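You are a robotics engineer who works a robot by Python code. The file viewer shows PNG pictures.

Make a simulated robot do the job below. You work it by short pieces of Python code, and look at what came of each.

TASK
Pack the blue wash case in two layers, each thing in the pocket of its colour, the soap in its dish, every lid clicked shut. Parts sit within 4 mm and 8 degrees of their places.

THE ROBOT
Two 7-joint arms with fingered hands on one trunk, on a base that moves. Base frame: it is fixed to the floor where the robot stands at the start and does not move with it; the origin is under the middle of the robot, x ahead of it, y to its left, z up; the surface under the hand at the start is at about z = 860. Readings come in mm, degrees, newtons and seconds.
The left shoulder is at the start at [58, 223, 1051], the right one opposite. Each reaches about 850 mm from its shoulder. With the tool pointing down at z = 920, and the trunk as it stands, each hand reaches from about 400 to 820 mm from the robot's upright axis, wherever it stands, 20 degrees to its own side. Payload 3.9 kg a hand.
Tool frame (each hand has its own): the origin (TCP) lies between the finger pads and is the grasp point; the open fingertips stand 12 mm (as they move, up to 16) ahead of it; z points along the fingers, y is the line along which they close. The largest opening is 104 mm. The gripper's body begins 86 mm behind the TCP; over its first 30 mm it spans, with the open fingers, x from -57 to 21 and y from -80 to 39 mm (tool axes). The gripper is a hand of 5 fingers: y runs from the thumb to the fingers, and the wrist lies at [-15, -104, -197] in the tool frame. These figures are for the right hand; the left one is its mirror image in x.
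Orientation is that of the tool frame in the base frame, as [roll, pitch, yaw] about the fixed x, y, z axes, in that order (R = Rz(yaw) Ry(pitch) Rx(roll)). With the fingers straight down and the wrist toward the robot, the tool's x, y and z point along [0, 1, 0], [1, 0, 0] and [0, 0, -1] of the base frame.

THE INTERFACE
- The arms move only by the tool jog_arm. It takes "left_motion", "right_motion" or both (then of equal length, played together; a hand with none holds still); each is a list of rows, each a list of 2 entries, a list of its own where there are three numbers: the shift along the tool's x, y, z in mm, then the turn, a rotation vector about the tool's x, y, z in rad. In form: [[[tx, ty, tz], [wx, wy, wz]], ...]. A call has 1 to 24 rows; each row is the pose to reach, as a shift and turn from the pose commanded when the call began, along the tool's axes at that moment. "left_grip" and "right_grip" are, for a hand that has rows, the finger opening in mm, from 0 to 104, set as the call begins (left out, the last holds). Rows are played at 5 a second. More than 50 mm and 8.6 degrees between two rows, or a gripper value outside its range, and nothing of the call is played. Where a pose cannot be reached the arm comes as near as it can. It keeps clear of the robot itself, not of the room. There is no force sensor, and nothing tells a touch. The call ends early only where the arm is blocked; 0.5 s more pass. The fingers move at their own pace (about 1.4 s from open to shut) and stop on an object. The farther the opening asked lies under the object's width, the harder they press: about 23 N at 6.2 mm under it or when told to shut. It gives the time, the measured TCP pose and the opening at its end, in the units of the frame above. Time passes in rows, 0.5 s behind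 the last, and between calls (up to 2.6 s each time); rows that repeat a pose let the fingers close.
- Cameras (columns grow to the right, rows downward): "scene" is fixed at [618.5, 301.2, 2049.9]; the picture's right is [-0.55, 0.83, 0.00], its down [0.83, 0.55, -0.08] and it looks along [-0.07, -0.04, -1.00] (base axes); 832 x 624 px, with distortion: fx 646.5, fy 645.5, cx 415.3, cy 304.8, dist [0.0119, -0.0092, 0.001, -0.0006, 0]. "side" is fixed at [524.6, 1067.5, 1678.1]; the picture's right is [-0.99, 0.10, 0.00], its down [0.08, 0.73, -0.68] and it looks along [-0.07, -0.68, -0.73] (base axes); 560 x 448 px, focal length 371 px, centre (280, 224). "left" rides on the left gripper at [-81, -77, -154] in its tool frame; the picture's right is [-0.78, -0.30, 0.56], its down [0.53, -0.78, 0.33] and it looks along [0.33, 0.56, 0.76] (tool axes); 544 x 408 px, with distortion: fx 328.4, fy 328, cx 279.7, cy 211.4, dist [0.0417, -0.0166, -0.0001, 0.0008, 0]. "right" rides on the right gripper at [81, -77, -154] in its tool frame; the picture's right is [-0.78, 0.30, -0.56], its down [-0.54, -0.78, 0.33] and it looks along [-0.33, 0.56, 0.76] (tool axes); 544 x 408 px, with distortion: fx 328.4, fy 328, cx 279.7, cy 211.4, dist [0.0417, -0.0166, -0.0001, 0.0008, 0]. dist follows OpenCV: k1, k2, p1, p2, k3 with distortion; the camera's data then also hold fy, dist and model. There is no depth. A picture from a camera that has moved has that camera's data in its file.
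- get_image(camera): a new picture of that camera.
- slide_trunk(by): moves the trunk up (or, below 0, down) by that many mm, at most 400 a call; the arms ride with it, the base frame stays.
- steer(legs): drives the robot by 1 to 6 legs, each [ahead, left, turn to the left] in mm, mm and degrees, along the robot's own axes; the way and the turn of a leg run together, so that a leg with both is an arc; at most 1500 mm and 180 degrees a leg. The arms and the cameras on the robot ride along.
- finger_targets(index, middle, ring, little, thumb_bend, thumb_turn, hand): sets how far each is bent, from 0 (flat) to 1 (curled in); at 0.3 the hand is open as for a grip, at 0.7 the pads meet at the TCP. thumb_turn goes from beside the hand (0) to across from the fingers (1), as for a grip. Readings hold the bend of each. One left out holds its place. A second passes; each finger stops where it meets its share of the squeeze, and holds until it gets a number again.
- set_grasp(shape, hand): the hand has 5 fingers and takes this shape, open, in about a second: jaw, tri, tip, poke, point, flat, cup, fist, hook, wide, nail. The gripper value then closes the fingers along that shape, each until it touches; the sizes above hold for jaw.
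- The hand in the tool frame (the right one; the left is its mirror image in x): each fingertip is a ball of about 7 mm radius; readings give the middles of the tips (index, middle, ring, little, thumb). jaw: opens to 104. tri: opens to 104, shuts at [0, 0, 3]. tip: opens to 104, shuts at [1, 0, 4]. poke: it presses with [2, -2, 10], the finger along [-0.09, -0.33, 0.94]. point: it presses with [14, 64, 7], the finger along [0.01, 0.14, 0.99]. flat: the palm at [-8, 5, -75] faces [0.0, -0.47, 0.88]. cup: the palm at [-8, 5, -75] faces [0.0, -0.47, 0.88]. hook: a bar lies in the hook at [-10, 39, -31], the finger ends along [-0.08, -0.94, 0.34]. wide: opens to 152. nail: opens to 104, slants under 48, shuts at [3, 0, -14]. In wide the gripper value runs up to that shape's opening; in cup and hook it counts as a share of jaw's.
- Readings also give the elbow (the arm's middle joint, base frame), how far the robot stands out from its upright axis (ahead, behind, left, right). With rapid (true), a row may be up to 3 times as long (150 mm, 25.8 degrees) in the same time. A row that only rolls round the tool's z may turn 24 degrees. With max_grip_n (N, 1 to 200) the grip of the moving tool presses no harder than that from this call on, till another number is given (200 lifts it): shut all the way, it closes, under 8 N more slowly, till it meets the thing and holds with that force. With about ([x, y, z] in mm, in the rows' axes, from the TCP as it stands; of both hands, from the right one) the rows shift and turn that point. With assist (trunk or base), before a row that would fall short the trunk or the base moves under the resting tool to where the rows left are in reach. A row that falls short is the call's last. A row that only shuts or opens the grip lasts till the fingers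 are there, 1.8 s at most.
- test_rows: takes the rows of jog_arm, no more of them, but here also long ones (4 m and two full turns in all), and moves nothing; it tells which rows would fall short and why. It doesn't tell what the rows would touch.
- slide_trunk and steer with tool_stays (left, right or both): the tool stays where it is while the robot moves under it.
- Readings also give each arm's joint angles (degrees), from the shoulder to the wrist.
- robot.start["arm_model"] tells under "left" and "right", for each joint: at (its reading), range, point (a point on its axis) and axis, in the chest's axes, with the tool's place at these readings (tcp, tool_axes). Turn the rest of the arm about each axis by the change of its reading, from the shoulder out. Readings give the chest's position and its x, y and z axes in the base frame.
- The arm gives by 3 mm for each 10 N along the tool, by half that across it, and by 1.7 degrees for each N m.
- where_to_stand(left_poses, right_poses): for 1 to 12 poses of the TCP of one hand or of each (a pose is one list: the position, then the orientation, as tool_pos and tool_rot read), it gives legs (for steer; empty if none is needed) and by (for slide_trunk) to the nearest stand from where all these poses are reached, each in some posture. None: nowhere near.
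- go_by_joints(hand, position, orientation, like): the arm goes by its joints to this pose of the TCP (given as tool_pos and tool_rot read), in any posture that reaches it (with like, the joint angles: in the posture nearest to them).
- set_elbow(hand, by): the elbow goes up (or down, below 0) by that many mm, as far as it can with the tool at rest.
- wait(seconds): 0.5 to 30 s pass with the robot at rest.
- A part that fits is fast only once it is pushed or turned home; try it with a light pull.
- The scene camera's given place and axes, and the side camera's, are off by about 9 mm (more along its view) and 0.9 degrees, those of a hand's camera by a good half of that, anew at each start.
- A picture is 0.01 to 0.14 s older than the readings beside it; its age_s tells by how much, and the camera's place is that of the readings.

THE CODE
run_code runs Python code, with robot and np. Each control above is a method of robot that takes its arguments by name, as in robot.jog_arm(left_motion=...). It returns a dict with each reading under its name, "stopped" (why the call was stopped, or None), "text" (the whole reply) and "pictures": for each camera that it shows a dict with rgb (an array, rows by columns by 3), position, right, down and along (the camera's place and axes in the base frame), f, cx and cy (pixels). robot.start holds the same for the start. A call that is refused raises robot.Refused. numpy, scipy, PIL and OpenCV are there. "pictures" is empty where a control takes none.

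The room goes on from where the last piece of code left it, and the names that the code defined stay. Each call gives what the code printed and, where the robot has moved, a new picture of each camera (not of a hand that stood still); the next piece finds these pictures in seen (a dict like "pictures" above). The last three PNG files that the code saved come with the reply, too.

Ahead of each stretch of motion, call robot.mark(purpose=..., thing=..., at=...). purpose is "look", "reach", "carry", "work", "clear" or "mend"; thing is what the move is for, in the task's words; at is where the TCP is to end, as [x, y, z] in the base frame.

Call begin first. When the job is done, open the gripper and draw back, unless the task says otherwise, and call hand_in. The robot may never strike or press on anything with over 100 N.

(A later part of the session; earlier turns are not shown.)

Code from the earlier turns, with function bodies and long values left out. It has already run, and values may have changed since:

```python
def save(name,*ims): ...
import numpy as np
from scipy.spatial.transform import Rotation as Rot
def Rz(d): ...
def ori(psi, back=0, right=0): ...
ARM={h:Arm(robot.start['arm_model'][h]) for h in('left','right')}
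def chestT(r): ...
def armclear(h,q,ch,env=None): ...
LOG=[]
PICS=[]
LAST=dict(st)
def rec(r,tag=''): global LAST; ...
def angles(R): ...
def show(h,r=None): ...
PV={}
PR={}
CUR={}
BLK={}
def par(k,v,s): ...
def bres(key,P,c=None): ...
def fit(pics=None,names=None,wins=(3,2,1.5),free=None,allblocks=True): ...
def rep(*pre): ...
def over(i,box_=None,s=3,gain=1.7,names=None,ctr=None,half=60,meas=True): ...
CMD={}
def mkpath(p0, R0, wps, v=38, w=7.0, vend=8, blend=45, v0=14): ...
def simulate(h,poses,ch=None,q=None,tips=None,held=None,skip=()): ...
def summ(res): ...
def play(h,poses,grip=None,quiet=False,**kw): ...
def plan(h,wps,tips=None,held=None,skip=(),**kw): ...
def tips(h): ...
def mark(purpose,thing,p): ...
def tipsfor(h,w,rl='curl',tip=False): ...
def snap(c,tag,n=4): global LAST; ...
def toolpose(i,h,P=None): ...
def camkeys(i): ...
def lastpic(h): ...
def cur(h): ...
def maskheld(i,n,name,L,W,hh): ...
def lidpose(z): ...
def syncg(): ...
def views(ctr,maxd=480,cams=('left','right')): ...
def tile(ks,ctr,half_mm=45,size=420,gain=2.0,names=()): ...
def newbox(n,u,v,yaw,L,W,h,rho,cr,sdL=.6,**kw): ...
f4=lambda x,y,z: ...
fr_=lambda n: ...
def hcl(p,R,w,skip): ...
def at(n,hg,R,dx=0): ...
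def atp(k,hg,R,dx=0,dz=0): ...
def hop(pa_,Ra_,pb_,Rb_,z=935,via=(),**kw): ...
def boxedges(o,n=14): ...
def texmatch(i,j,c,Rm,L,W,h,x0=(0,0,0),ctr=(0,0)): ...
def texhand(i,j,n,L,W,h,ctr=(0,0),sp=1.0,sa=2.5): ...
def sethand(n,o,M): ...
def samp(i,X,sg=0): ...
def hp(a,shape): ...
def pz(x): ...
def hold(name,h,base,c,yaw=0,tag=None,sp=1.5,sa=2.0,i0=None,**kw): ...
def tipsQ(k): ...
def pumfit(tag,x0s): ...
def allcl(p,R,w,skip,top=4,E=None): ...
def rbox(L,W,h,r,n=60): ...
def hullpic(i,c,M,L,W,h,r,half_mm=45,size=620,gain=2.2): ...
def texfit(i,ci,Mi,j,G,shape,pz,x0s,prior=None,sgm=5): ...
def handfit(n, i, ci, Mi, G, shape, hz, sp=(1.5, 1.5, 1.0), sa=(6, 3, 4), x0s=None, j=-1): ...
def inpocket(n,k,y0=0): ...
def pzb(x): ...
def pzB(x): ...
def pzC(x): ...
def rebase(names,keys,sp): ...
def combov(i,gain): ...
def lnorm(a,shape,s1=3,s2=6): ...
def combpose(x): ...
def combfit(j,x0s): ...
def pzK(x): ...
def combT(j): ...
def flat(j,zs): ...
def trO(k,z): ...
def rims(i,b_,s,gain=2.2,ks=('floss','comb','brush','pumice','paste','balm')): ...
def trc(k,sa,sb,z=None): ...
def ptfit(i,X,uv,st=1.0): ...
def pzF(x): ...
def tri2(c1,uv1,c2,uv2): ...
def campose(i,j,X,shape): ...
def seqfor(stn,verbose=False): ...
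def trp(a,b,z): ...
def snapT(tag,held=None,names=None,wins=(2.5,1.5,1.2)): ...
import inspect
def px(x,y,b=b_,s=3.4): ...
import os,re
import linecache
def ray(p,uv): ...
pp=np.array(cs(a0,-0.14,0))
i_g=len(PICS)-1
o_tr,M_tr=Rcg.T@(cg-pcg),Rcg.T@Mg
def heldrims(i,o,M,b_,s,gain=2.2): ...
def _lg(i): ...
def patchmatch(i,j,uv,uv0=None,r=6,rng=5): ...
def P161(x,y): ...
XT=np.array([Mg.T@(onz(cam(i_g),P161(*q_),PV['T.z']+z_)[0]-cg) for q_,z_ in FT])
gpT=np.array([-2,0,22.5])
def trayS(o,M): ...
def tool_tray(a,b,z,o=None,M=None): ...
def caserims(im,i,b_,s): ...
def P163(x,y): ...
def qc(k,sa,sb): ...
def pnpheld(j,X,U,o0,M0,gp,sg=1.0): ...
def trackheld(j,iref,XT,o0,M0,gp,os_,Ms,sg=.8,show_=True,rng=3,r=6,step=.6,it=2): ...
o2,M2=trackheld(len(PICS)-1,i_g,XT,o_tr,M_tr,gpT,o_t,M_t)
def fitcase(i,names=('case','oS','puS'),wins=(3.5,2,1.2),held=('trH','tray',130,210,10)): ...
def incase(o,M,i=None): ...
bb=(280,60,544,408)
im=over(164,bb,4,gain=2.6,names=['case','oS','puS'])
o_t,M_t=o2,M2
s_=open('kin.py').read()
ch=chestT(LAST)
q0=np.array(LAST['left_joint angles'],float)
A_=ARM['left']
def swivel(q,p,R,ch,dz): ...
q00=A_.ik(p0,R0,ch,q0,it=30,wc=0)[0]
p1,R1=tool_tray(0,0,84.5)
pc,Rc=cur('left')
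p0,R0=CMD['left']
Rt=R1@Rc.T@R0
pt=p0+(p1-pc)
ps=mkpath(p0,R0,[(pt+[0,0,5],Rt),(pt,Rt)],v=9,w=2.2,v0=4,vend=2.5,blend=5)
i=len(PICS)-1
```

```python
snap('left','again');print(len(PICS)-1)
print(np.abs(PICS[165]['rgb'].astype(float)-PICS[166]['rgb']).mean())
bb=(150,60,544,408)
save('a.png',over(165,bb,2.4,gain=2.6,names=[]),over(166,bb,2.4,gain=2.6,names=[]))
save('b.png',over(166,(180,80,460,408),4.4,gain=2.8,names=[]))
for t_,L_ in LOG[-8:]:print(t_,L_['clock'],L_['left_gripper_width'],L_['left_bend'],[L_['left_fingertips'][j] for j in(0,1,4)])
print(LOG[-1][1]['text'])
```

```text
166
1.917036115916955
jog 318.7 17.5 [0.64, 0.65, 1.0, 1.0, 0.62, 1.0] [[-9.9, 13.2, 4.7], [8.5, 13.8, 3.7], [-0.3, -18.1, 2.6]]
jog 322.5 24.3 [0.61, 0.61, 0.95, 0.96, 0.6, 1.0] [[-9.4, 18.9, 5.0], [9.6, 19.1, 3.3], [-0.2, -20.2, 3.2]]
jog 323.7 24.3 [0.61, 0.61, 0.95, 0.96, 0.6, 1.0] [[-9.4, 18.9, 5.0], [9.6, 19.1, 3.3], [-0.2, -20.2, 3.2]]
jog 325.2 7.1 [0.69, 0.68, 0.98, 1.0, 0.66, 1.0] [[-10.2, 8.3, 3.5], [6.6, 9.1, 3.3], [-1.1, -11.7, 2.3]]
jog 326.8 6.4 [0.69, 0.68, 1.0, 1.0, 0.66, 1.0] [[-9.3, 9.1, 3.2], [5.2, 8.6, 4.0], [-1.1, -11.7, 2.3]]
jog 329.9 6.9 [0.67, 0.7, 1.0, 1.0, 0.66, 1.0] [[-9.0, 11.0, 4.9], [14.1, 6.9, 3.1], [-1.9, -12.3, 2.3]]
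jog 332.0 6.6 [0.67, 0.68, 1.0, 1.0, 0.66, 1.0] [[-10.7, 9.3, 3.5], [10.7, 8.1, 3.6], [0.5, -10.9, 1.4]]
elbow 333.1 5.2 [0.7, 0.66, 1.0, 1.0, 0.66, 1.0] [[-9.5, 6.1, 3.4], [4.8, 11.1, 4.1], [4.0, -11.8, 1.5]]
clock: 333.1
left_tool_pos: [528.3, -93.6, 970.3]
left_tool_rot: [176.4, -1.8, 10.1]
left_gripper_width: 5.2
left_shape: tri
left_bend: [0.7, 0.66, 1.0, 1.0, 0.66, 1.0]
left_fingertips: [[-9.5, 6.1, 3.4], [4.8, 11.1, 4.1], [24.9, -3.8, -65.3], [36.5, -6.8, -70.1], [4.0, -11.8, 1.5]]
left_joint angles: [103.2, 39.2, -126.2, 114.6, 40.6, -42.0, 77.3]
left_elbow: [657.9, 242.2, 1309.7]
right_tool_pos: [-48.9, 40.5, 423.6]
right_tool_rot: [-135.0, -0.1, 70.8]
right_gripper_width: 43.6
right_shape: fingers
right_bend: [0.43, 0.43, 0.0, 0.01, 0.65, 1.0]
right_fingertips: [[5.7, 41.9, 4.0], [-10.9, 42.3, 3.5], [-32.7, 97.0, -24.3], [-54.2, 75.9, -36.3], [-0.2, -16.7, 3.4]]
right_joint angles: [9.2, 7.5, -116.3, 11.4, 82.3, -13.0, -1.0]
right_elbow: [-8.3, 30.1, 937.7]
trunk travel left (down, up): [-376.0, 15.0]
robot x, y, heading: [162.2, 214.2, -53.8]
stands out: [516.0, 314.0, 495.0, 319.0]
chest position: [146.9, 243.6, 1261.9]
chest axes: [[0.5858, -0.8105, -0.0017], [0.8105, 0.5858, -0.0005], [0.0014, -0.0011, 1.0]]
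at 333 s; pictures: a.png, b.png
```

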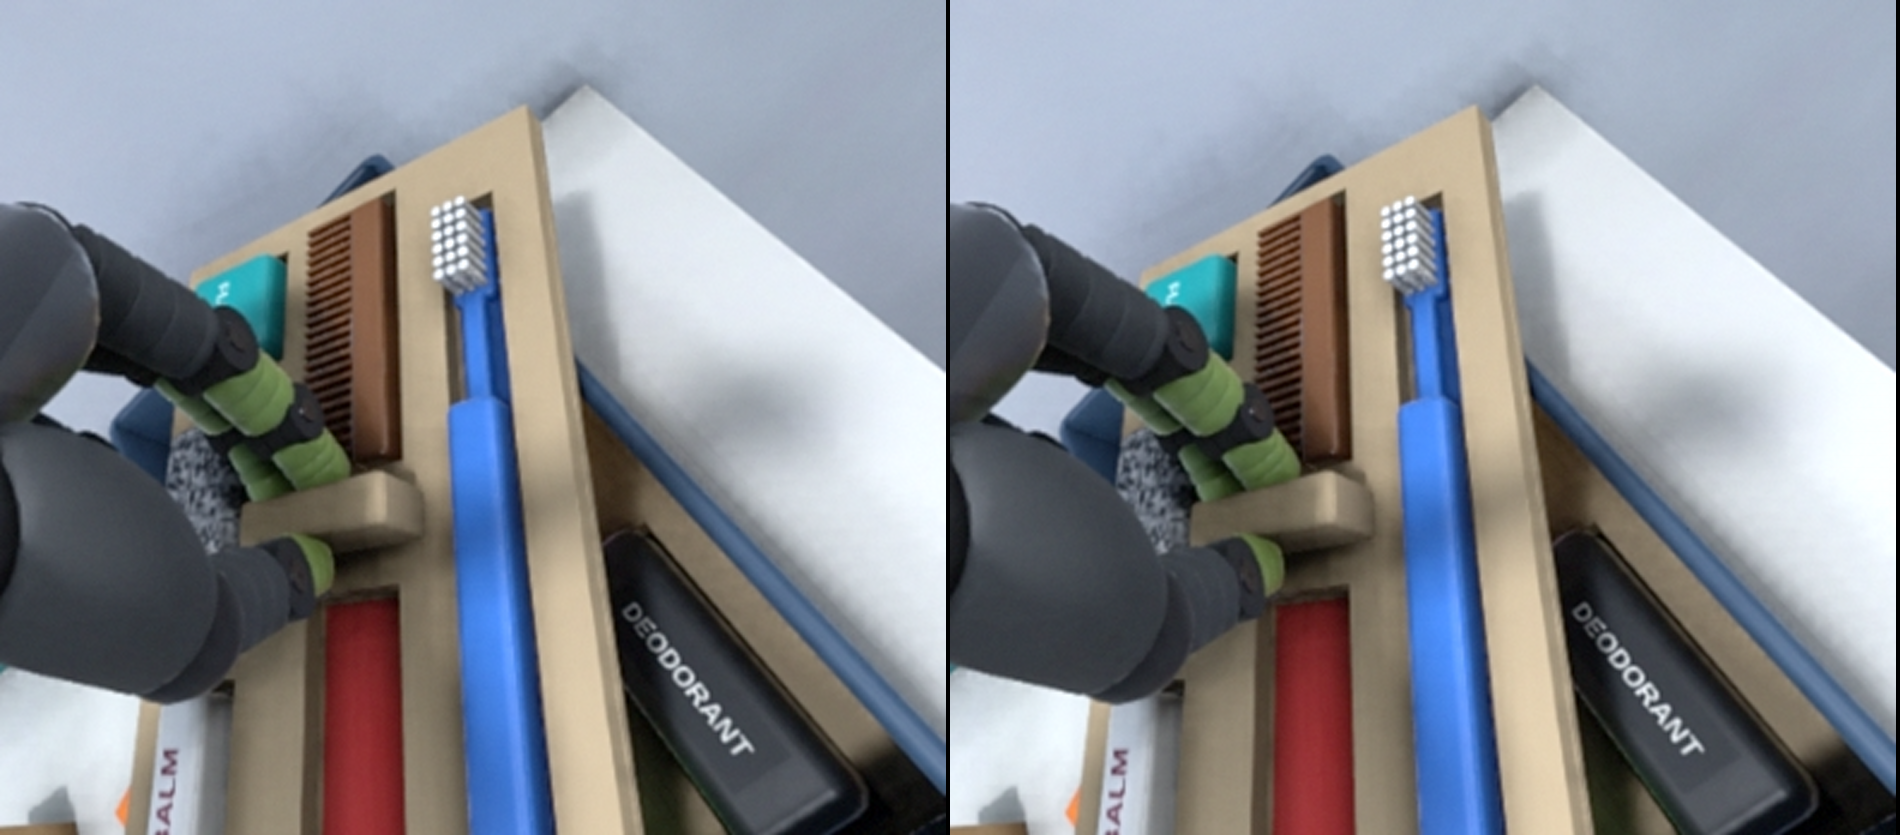

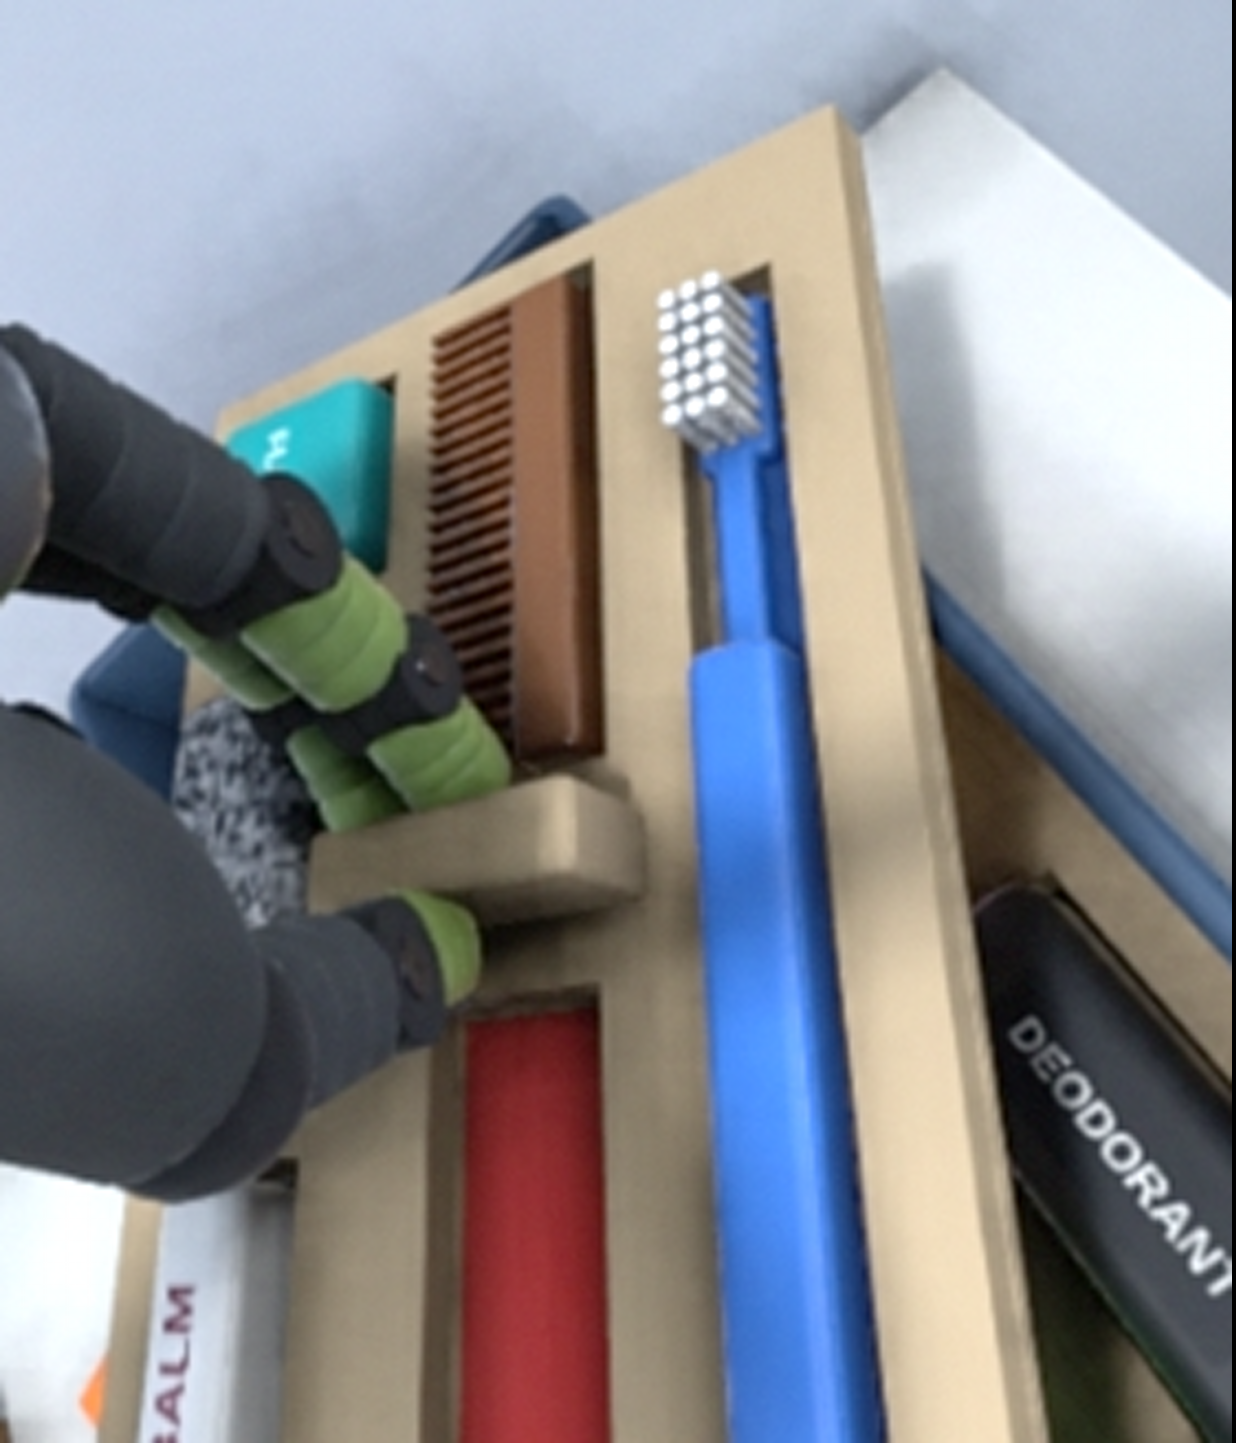

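```python
def P166(x,y):return px(x,y,b=(180,80),s=4.4)
def oc(sa,sb,z=None):return np.array([sa*PV['tr.L']/2,sb*PV['tr.W']/2,PV['tr.h'] if z is None else z])
MP=[(oc(-1,-1),(833,104)),(oc(1,-1),(219,411)),(qc('brush',-1,-1),(771,262)),(qc('comb',-1,-1),(594,257)),(qc('comb',-1,1),(605,753)),(qc('paste',-1,-1),(598,983)),(qc('floss',-1,-1),(396,373)),(qc('balm',-1,-1),(296,1176)),(oc(-1,-1,0),(861,137))]
o_t,M_t=pnpheld(166,np.array([m[0] for m in MP]),np.array([P166(*m[1]) for m in MP]),o_tr,M_tr,gpT,sg=1.5)
o_t,M_t=trackheld(166,i_g,XT,o_tr,M_tr,gpT,o_t,M_t,sg=1.5);sethand('trH',o_t,M_t)
for k,k0 in zip(camkeys(166)[6:],camkeys(164)[6:]):PV[k]=PV[k0]
fitcase(166,names=('case',),wins=(2.5,1.5));c_,Mw=incase(o_t,M_t)
print('corner z',[(c_+Mw@oc(sa,sb,0)).round(1).tolist() for sa in(-1,1) for sb in(-1,1)])
T=np.array(LAST['left_fingertips']);print('tips in tray',[(M_t.T@(T[j]-o_t)).round(1).tolist() for j in(0,1,4)])
bb=(150,60,544,408);save('a.png',caserims(heldrims(166,o_t,M_t,bb,3.6,gain=2.6),166,bb,3.6))
# earlier grips: force limits and fingertip side positions
for t_,L_ in LOG:
    if L_.get('left_shape')=='tri' and L_['left_gripper_width']<12 and 280<L_['clock']<320:print(L_['clock'],L_['left_gripper_width'],[L_['left_fingertips'][j] for j in(0,1,4)])
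```

```text
pnp [  2.09   0.74   0.42   5.24   4.79 -20.44] [0.6 0.6 0.4 0.1 0.2 0.4 0.1 3.3 0.9]
shift [ 2.4   0.24 -0.57] rot [  4.93   4.76 -20.48] sd [0.12 0.15 0.2  0.18 0.2  0.11] n 21 res px [0.1 0.2 0.1 0.2 0.1 0.4 0.9 0.9 0.3 2.4 0.  0.4 0.  0.1 0.  0.  0.  0.1 0.5 0.4 0.3 1.7 0.9 0.1 0.6 0.3 0.  0. ]
pic166.0=0.69(0.31) 1=0.68(0.30) 2=0.13(0.44) 3=0.09(0.06) 4=-0.12(0.06) 5=-0.01(0.06)
{'case': (21, 0.19, -0.05)}
in case [ 0.73 -0.9  85.2 ] [  2.04   2.31 -29.88]
corner z [[-106.9, -59.3, 85.8], [-3.0, 121.4, 90.7], [4.4, -123.2, 79.7], [108.4, 57.5, 84.6]]
tips in tray [[-9.5, -11.1, 22.8], [5.6, -10.7, 23.6], [-3.3, 10.6, 23.9]]
306.6 8.4 [[-8.7, 10.7, 4.5], [8.4, 9.5, 4.2], [0.2, -13.5, 2.5]]
307.7 8.4 [[-8.7, 10.7, 4.5], [8.9, 10.3, 4.2], [0.2, -13.5, 2.5]]
310.8 9.1 [[-8.0, 9.8, 4.4], [7.9, 10.1, 3.5], [0.2, -13.5, 2.5]]
313.4 9.1 [[-8.0, 9.8, 4.4], [7.9, 10.1, 3.5], [0.2, -13.5, 2.5]]
315.9 9.5 [[-10.1, 10.1, 3.5], [9.4, 10.8, 3.0], [0.2, -13.5, 2.5]]
317.4 9.5 [[-10.1, 10.1, 3.5], [9.4, 10.8, 3.0], [0.2, -13.5, 2.5]]
at 333 s; pictures: a.png
```

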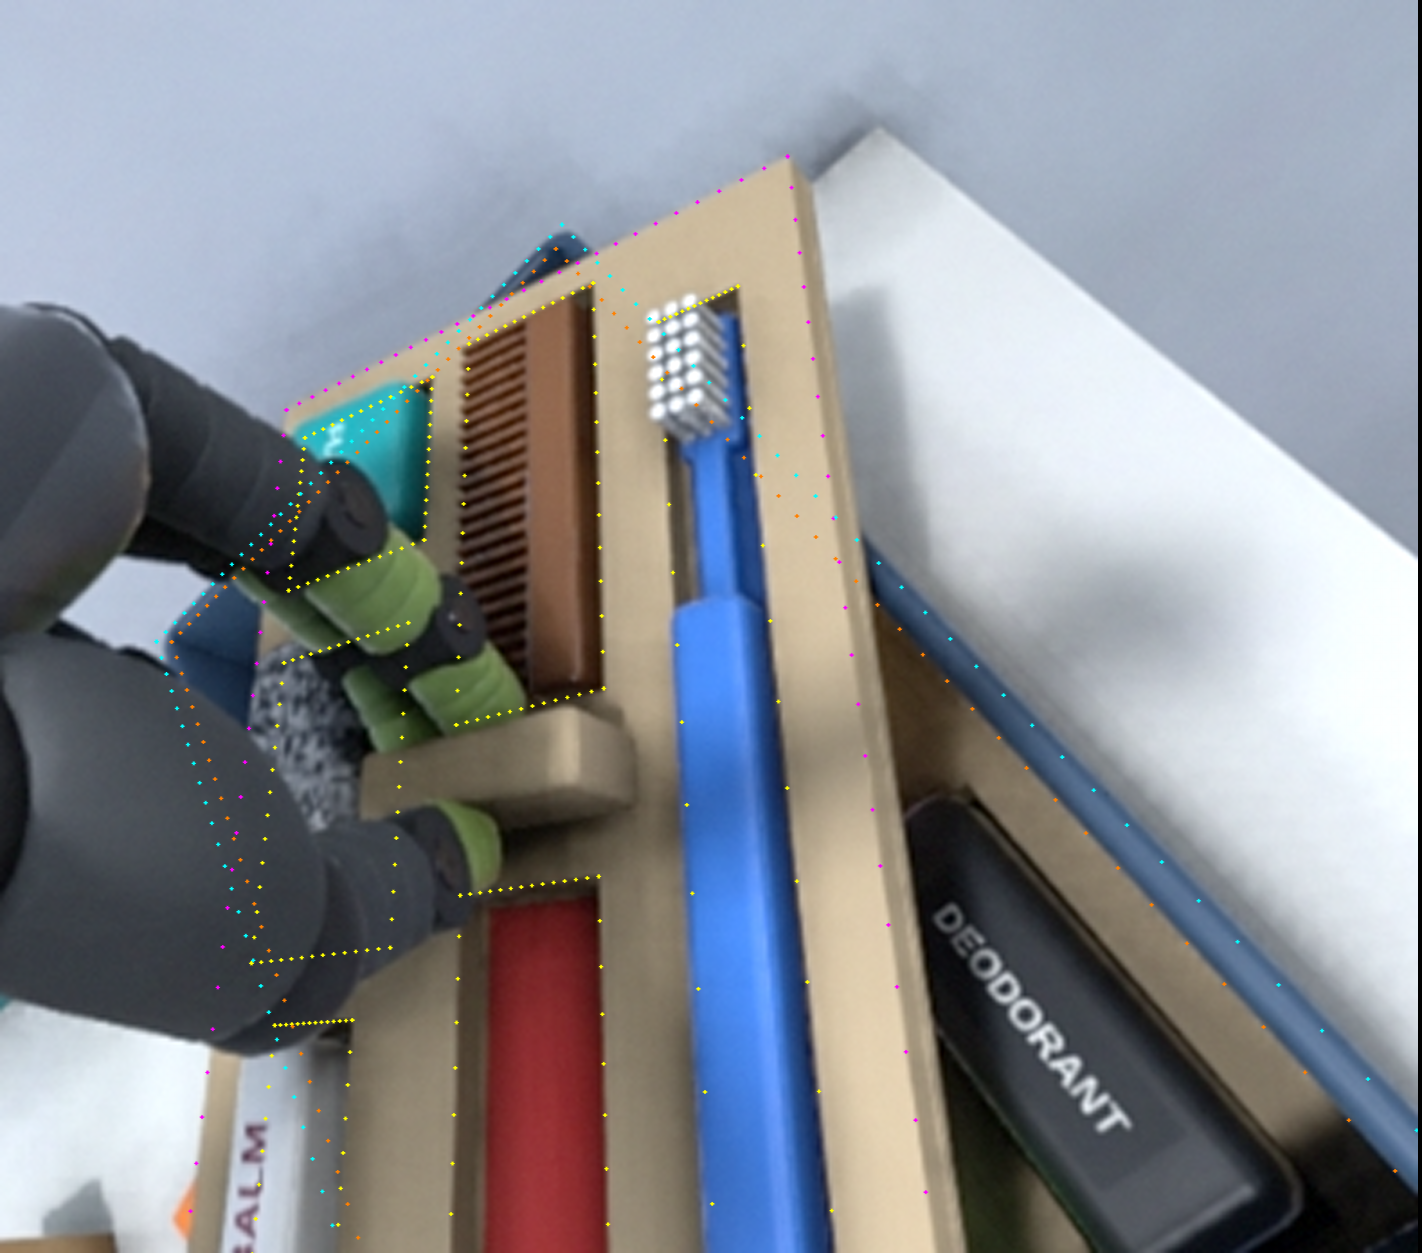

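```python
p0,R0=CMD['left']
Rr=ori(PV['case.yaw']-29.9-90);pr=np.array([PV['case.u'],PV['case.v'],PV['T.z']+79+25.7])
summ(simulate('left',mkpath(p0,R0,[(pr,Rr)]),tips=tipsfor('left',22)))
mark('mend','tray',p0-[0,0,6])
play('left',[(p0-[0,0,z_],R0) for z_ in (3,5.2,6.0)],max_grip_n=15);tips('left')
snap('left','tray_on_rim');i=len(PICS)-1
try:
    o_t,M_t=trackheld(i,i_g,XT,o_tr,M_tr,gpT,o_t,M_t,sg=1.5,rng=7);sethand('trH',o_t,M_t)
    for k,k0 in zip(camkeys(i)[6:],camkeys(166)[6:]):PV[k]=PV[k0]
    fitcase(i,names=('case',),wins=(2.5,1.5));c_,Mw=incase(o_t,M_t)
except Exception as e:print(e)
save('a.png',caserims(heldrims(i,o_t,M_t,bb,3.2,gain=2.6),i,bb,3.2))
```

```text
rows 6 ikerr 0.0 margin 3 arm (46.3, 'board', 0) hand (48.0, 'case_near', 5) held (999, '', 0) other 336 qend [ 114   32 -144  106   67  -13   46]
left p [ 481.8 -237.4  965.9] ang [-96.    3.6   1.8] w 7.4 q [ 102   39 -126  114   40  -42   78] elb [ 701.   48. 1305.] clr (42.3, 'board', 29)
   lag [-1.52 -1.04  1.05] [ 0.12 -0.17 -0.03]
left bend [0.68, 0.69, 1.0, 1.0, 0.66, 1.0] tips [[-8.6, 10.3, 3.1], [8.9, 8.6, 3.0], [24.9, -3.8, -65.3], [36.5, -6.8, -70.1], [0.1, -12.2, 2.9]] w 7.4
shift [-2.99  0.38 -0.42] rot [  5.96  -2.18 -13.36] sd [ 1.79  1.57  1.58  4.76 15.49  1.93] n 2 res px [0.  0.  0.  0.  0.  0.  0.  0.  0.  0.  0.  0.  0.  0.  0.  0.  0.  0.  0.  0.2 0.  0.  0.  0.  0.  0.  0.  0. ]
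pic167.0=0.67(0.30) 1=0.10(0.30) 2=-0.02(0.44) 3=0.00(0.06) 4=-0.12(0.06) 5=-0.01(0.07)
{'case': (26, 0.65, -0.04)}
in case [-1.92  0.47 78.35] [  2.33  -4.49 -22.55]
at 334 s; pictures: scene, left, side, a.png
```

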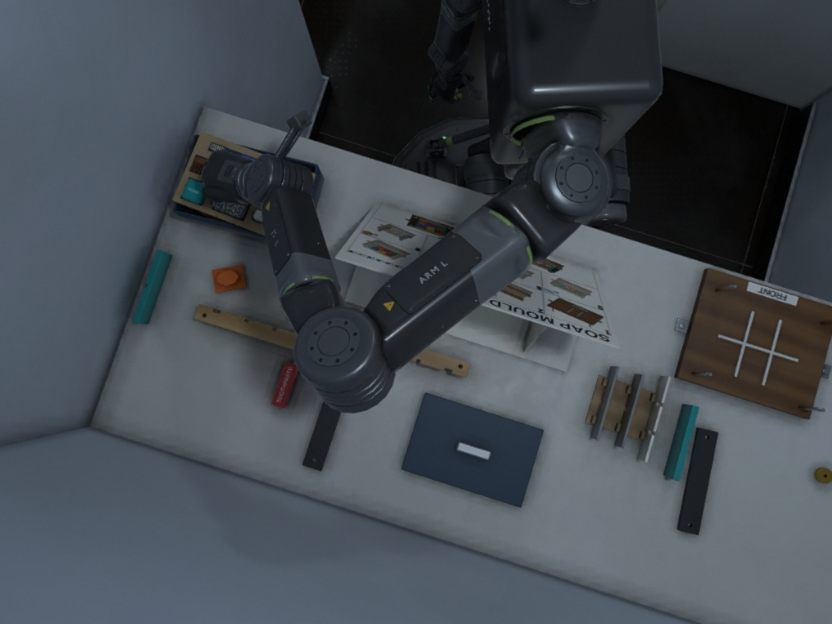

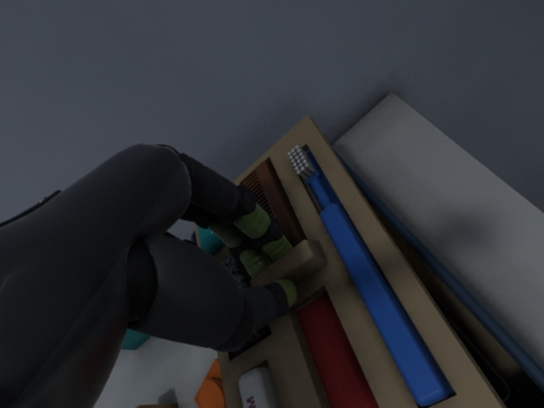

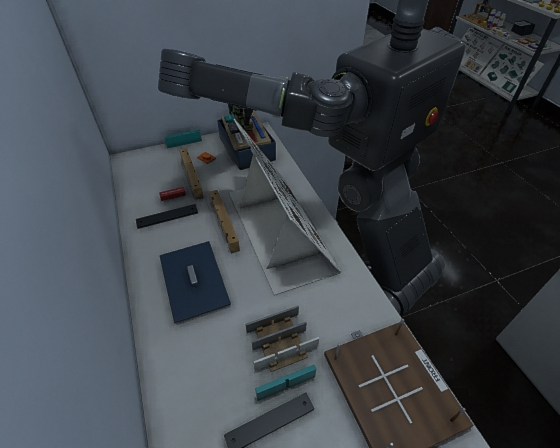

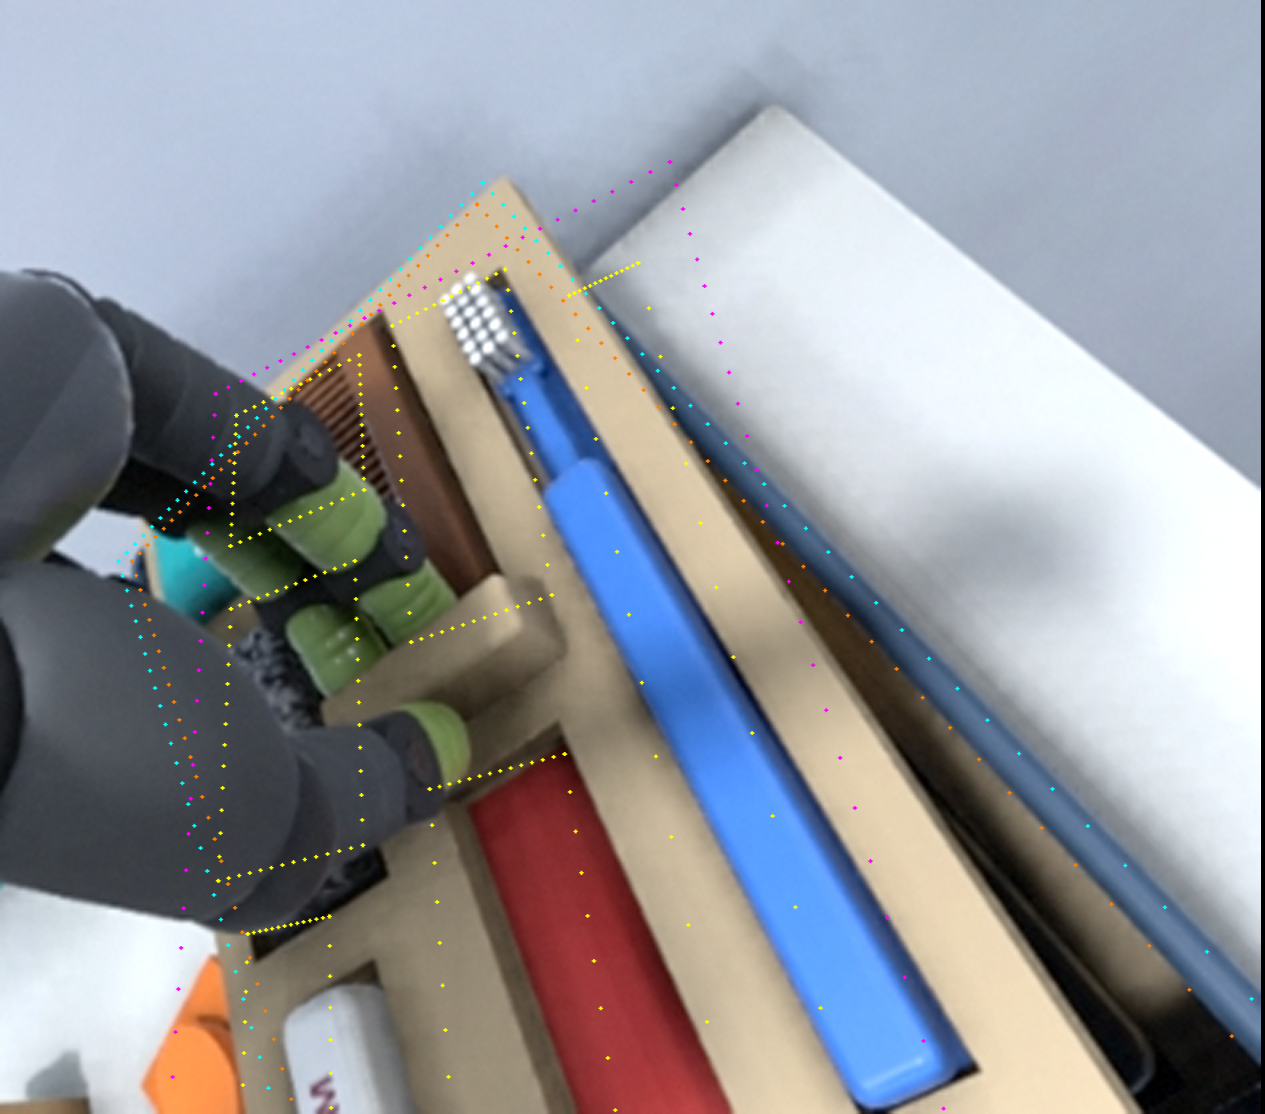

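```python
def trackT(i,start=None,sg=1.2,tries=(0,)):
    best=None
    o0,M0=start or (o_tr,M_tr)
    for dy in tries:
        M=M0@Rz(dy);o=o0+M0@gpT-M@gpT
        try:
            o,M=trackheld(i,i_g,XT,o_tr,M_tr,gpT,o,M,sg=sg,rng=6,it=3)
        except Exception as e:print('fail',dy);continue
        best=(o,M)
    return best
M0_=M_tr@Rot.from_rotvec(np.radians([4,1.5,1.5])).as_matrix()
o_t,M_t=trackT(167,(o_tr+M_tr@gpT-M0_@gpT,M0_));sethand('trH',o_t,M_t)
for k,k0 in zip(camkeys(167)[6:],camkeys(166)[6:]):PV[k]=PV[k0];PR[k]=(PV[k0]*.8,PR[k][1]*.7)
fitcase(167,names=('case',),wins=(2.5,1.5));c_,Mw=incase(o_t,M_t)
print('corner z',[(c_+Mw@oc(sa,sb,0)).round(1).tolist() for sa in(-1,1) for sb in(-1,1)])
T=np.array(LAST['left_fingertips']);print('tips in tray',[(M_t.T@(T[j]-o_t)).round(1).tolist() for j in(0,1,4)])
save('a.png',caserims(heldrims(167,o_t,M_t,bb,3.6,gain=2.6),167,bb,3.6))
```

```text
shift [ 1.05  0.58 -0.3 ] rot [3.62 1.57 2.66] sd [0.08 0.08 0.21 0.17 0.21 0.07] n 26 res px [0.2 0.3 0.2 0.2 0.2 0.3 0.3 0.1 0.2 0.4 0.1 0.4 0.5 0.2 0.3 1.2 0.  0.1 0.4 0.5 0.1 0.5 0.  0.1 0.3 0.8 0.1 0.4]
pic167.0=0.82(0.26) 1=0.30(0.27) 2=0.01(0.31) 3=0.01(0.05) 4=-0.16(0.05) 5=-0.03(0.05)
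{'case': (27, 0.16, 0.03)}
in case [ 0.33  0.28 78.11] [ 0.12 -0.04 -6.74]
corner z [[-75.7, -95.7, 77.8], [-51.3, 111.4, 78.3], [51.9, -110.8, 77.9], [76.4, 96.3, 78.4]]
tips in tray [[-11.2, -11.8, 23.3], [6.3, -10.9, 23.9], [-1.5, 10.2, 22.4]]
at 334 s; pictures: a.png
```

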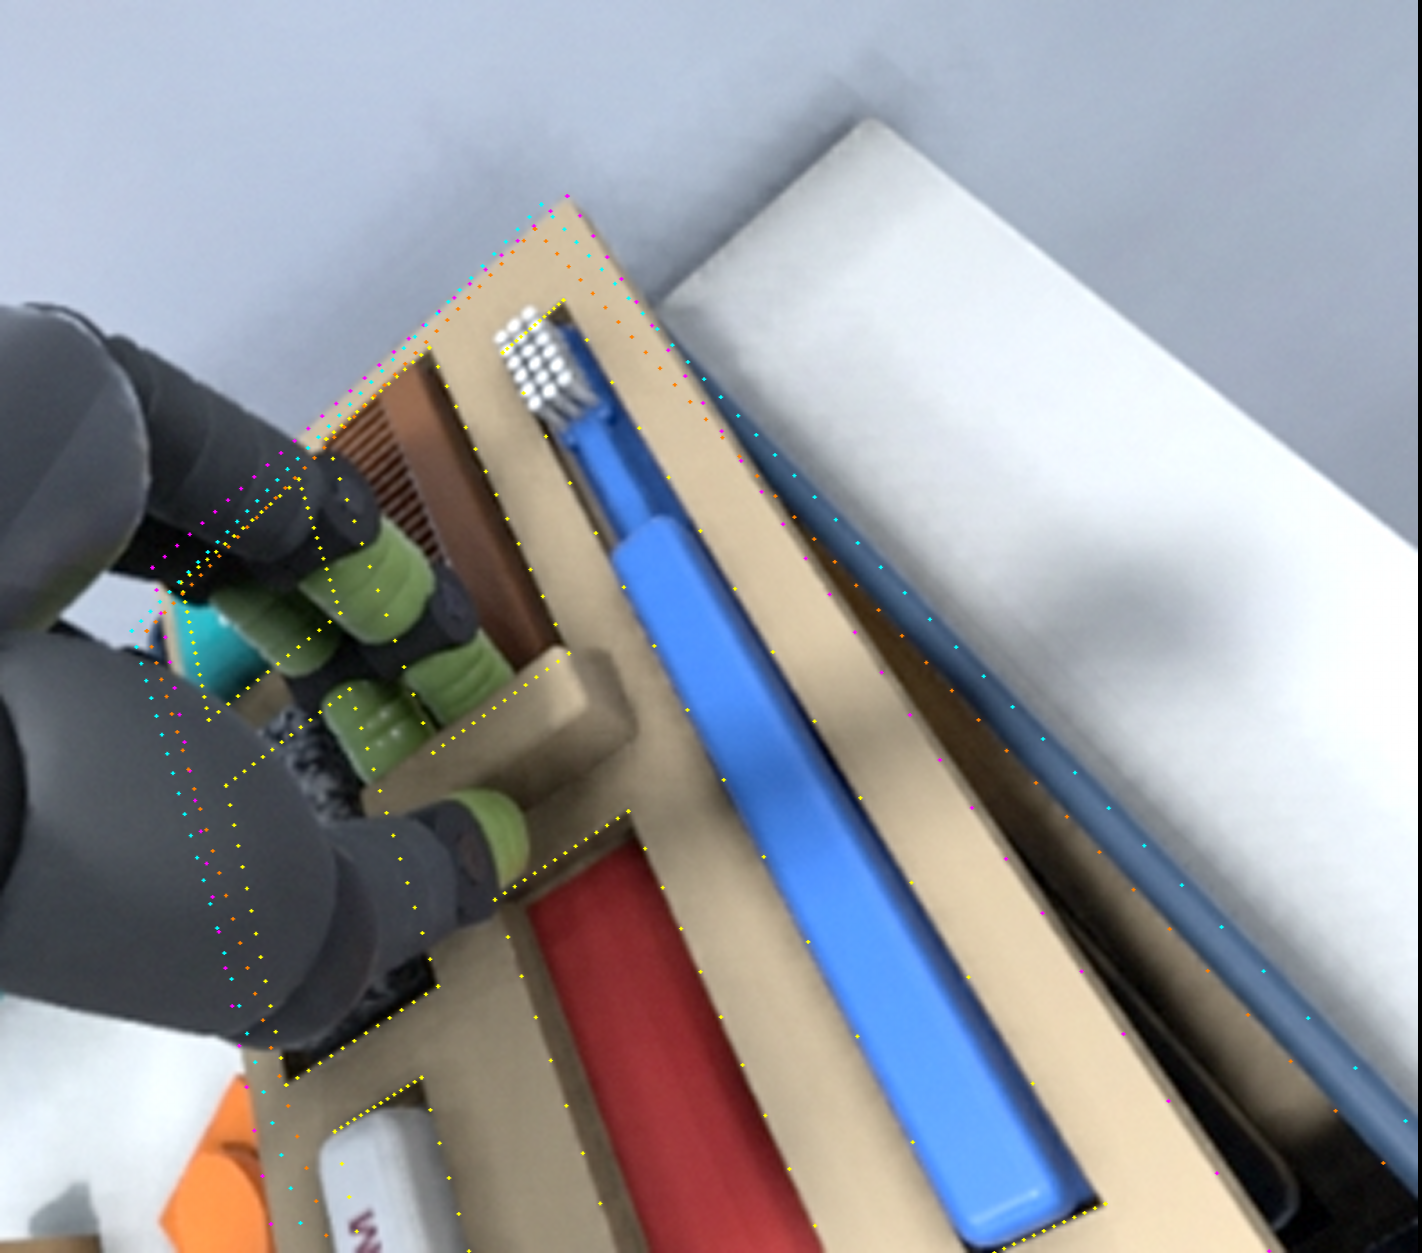

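```python
def traymove(a,b,z,yaw=0,level=True):
    pc,Rc=cur('left');p0,R0=CMD['left'];c=pc+Rc@o_t;Mw=Rc@M_t;Rw=Rz(PV['case.yaw']);ct=np.array([PV['case.u'],PV['case.v'],PV['T.z']+z])+Rw@[a,b,0]
    dR=Rw@Rz(yaw)@Mw.T
    if not level:dR=Rz(Rot.from_matrix(dR).as_rotvec(degrees=True)[2])
    return p0+(ct+dR@(pc-c)-pc),dR@R0
def lookT(tag,names=('case',),tries=(0,),s=3.2,prev=None):
    global o_t,M_t
    j=lastpic('left');snap('left',tag);i=len(PICS)-1
    o_t,M_t=trackT(i,(o_t,M_t),tries=tries);sethand('trH',o_t,M_t)
    for k,k0 in zip(camkeys(i)[6:],camkeys(j)[6:]):PV[k]=PV[k0];PR[k]=(PV[k0]*.8,PR[k][1]*.7)
    fitcase(i,names=names,wins=(2.5,1.5));c_,Mw=incase(o_t,M_t)
    print('corners',[(c_+Mw@oc(sa,sb,0)).round(1).tolist() for sa in(-1,1) for sb in(-1,1)])
    save('a.png',caserims(heldrims(i,o_t,M_t,bb,s,gain=2.6),i,bb,s));return i
pt,Rt=traymove(0,0,78.1+2.2,level=False);p0,R0=CMD['left'];print(pt-p0,angles(Rt))
rv=Rot.from_matrix(Rt@R0.T).as_rotvec()
mark('carry','tray',pp)
play('left',[(p0+(pt-p0)*[g_,g_,f_],Rot.from_rotvec(rv*g_).as_matrix()@R0) for f_,g_ in ((.8,.08),(1,.35),(1,.68),(1,.92),(1,1))]);tips('left')
lookT('tray_square')
```

```text
[-0.1  -0.56  2.19] [-89.23   3.73   1.64]
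left p [ 483.8 -236.9  966.1] ang [-89.2   3.6   1.7] w 7.2 q [ 102   38 -125  115   39  -48   85] elb [ 700.   46. 1304.] clr (44.6, 'board', 29)
   lag [ 0.59 -0.01 -0.95] [ 0.13 -0.05  0.03]
left bend [0.68, 0.69, 1.0, 1.0, 0.66, 1.0] tips [[-8.6, 10.3, 3.1], [8.4, 9.9, 3.0], [24.9, -3.8, -65.3], [36.5, -6.8, -70.1], [0.1, -12.2, 2.9]] w 7.2
shift [ 0.77  0.61 -0.58] rot [1.78 2.23 3.25] sd [0.08 0.08 0.2  0.16 0.19 0.06] n 26 res px [0.3 0.1 0.3 0.1 0.1 0.3 0.3 0.1 0.5 0.3 0.1 0.1 0.5 0.3 0.2 0.7 0.  0.4 0.3 0.4 0.3 0.3 0.  0.1 0.2 0.7 0.2 0.7]
pic168.0=0.56(0.25) 1=0.31(0.28) 2=0.04(0.31) 3=0.01(0.05) 4=-0.12(0.05) 5=-0.04(0.04)
{'case': (28, 0.13, 0.0)}
in case [-0.44  0.65 80.42] [-1.72  0.63  0.57]
corners [[-63.6, -104.2, 84.3], [-65.8, 104.2, 78.0], [64.9, -102.9, 82.8], [62.8, 105.5, 76.6]]
at 336 s; pictures: scene, left, side, a.png
```

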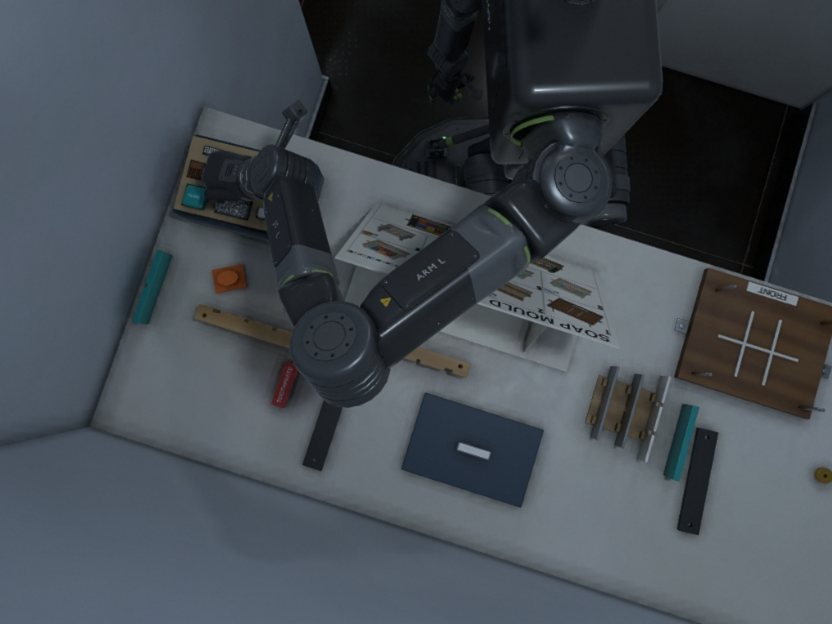

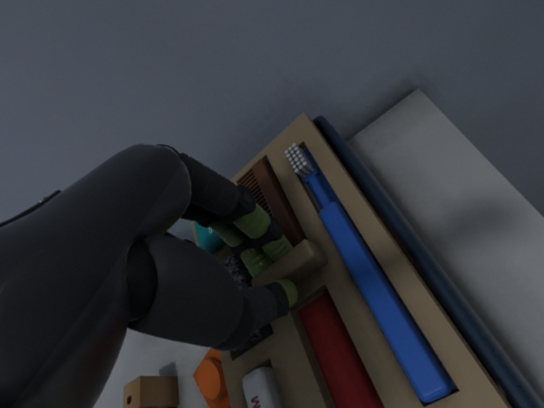

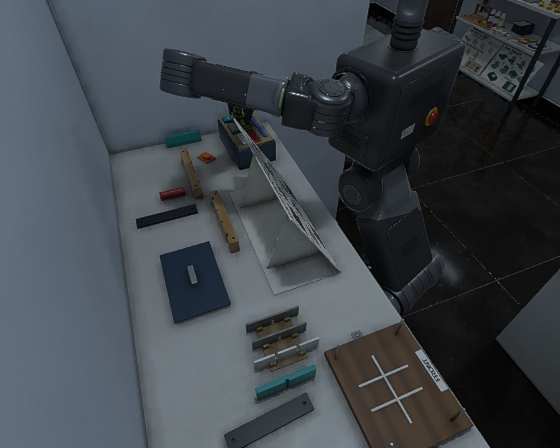

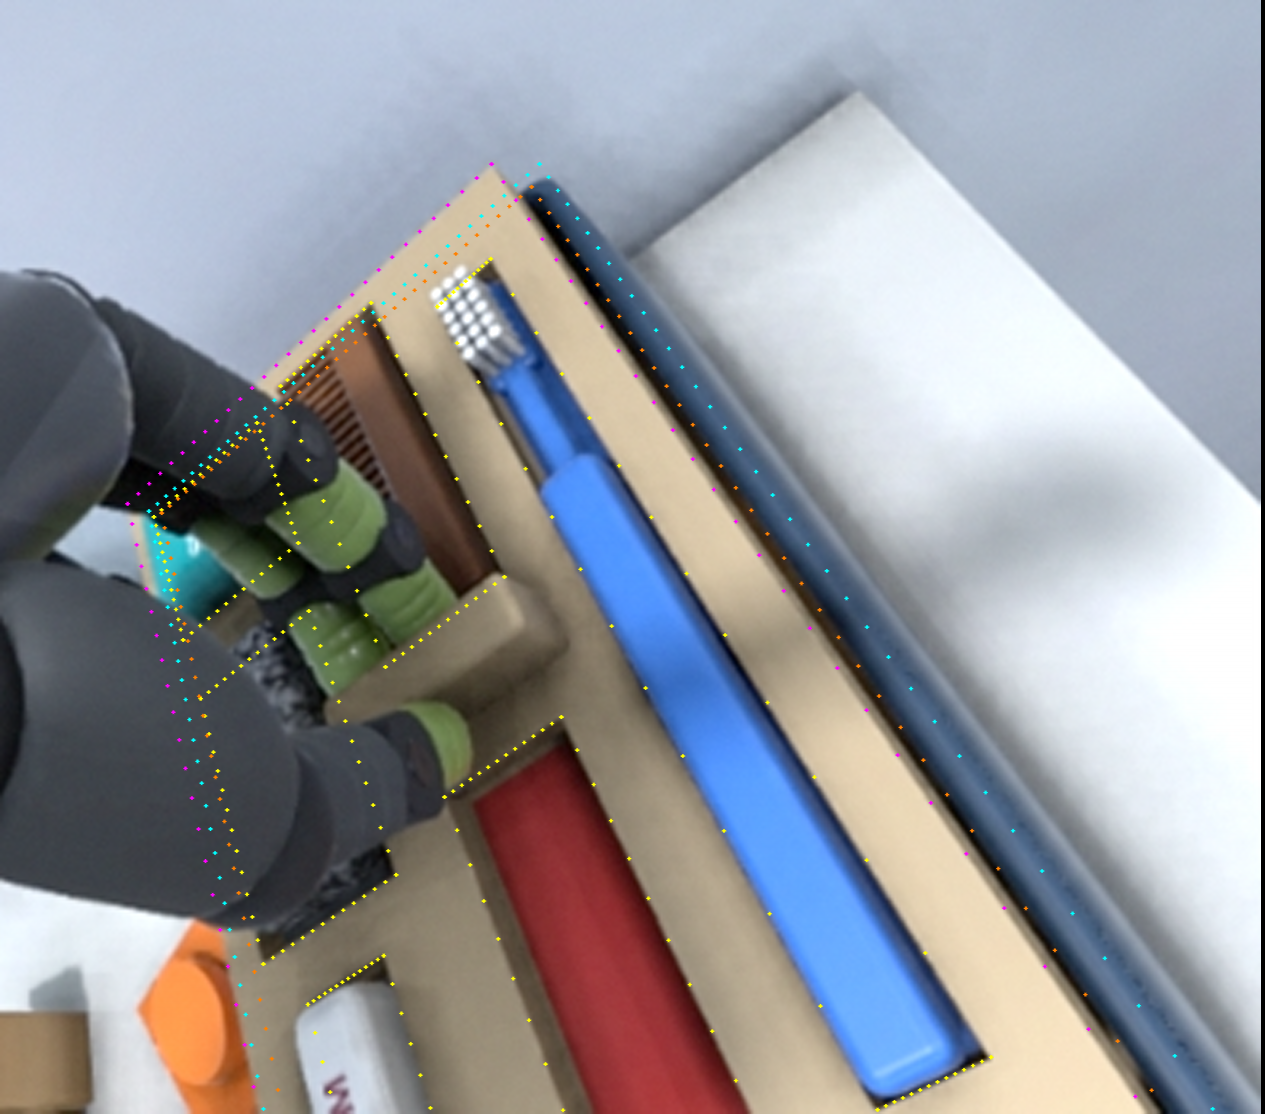

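```python
pt,Rt=traymove(0,-0.1,68);p0,R0=CMD['left'];print(pt-p0,angles(Rt))
rv=Rot.from_matrix(Rt@R0.T).as_rotvec()
ps=[(p0+(pt-p0)*[g_,g_,f_],Rot.from_rotvec(rv*[l_,l_,g_]).as_matrix()@R0) for f_,g_,l_ in ((.08,.9,0),(.28,1,.2),(.55,1,.5),(.85,1,.85),(1,1,1))]
summ(simulate('left',ps))
play('left',ps);tips('left')
lookT('tray_entering')
```

```text
[  0.22  -1.51 -12.49] [-89.86   1.98   2.2 ]
rows 5 ikerr 0.0 margin 21 arm (42.4, 'board', 4) hand (45.0, 'gC', 4) held (999, '', 0) other 336 qend [ 101   37 -126  113   40  -47   83]
left p [ 482.6 -238.7  954.7] ang [-89.7   2.1   2.4] w 7.3 q [ 100   37 -125  113   40  -48   83] elb [ 693.   38. 1299.] clr (42.8, 'board', 29)
   lag [-0.85 -0.23  0.14] [-0.12 -0.2   0.16]
left bend [0.69, 0.7, 1.0, 1.0, 0.66, 1.0] tips [[-8.7, 8.5, 4.0], [7.7, 8.6, 3.0], [24.9, -3.8, -65.3], [36.5, -6.8, -70.1], [-0.2, -13.0, 2.3]] w 7.3
shift [ 0.93  0.84 -0.64] rot [-3.71  2.26  3.05] sd [0.07 0.09 0.2  0.14 0.21 0.06] n 25 res px [0.2 0.  0.2 0.3 0.1 0.4 0.2 0.1 0.4 0.2 0.  0.4 0.4 0.3 0.4 0.6 0.  0.2 0.4 0.4 0.3 0.2 0.  0.2 0.3 0.4 0.1 0.6]
pic169.0=0.52(0.23) 1=-0.24(0.27) 2=-0.52(0.27) 3=-0.05(0.05) 4=-0.13(0.05) 5=-0.04(0.04)
{'case': (32, 0.37, 0.18)}
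in case [ 0.33 -4.05 68.95] [-5.73  0.28 -0.28]
corners [[-64.4, -107.5, 79.7], [-63.5, 100.0, 58.8], [64.1, -108.1, 79.1], [65.1, 99.4, 58.2]]
at 337 s; pictures: scene, left, side, a.png
```

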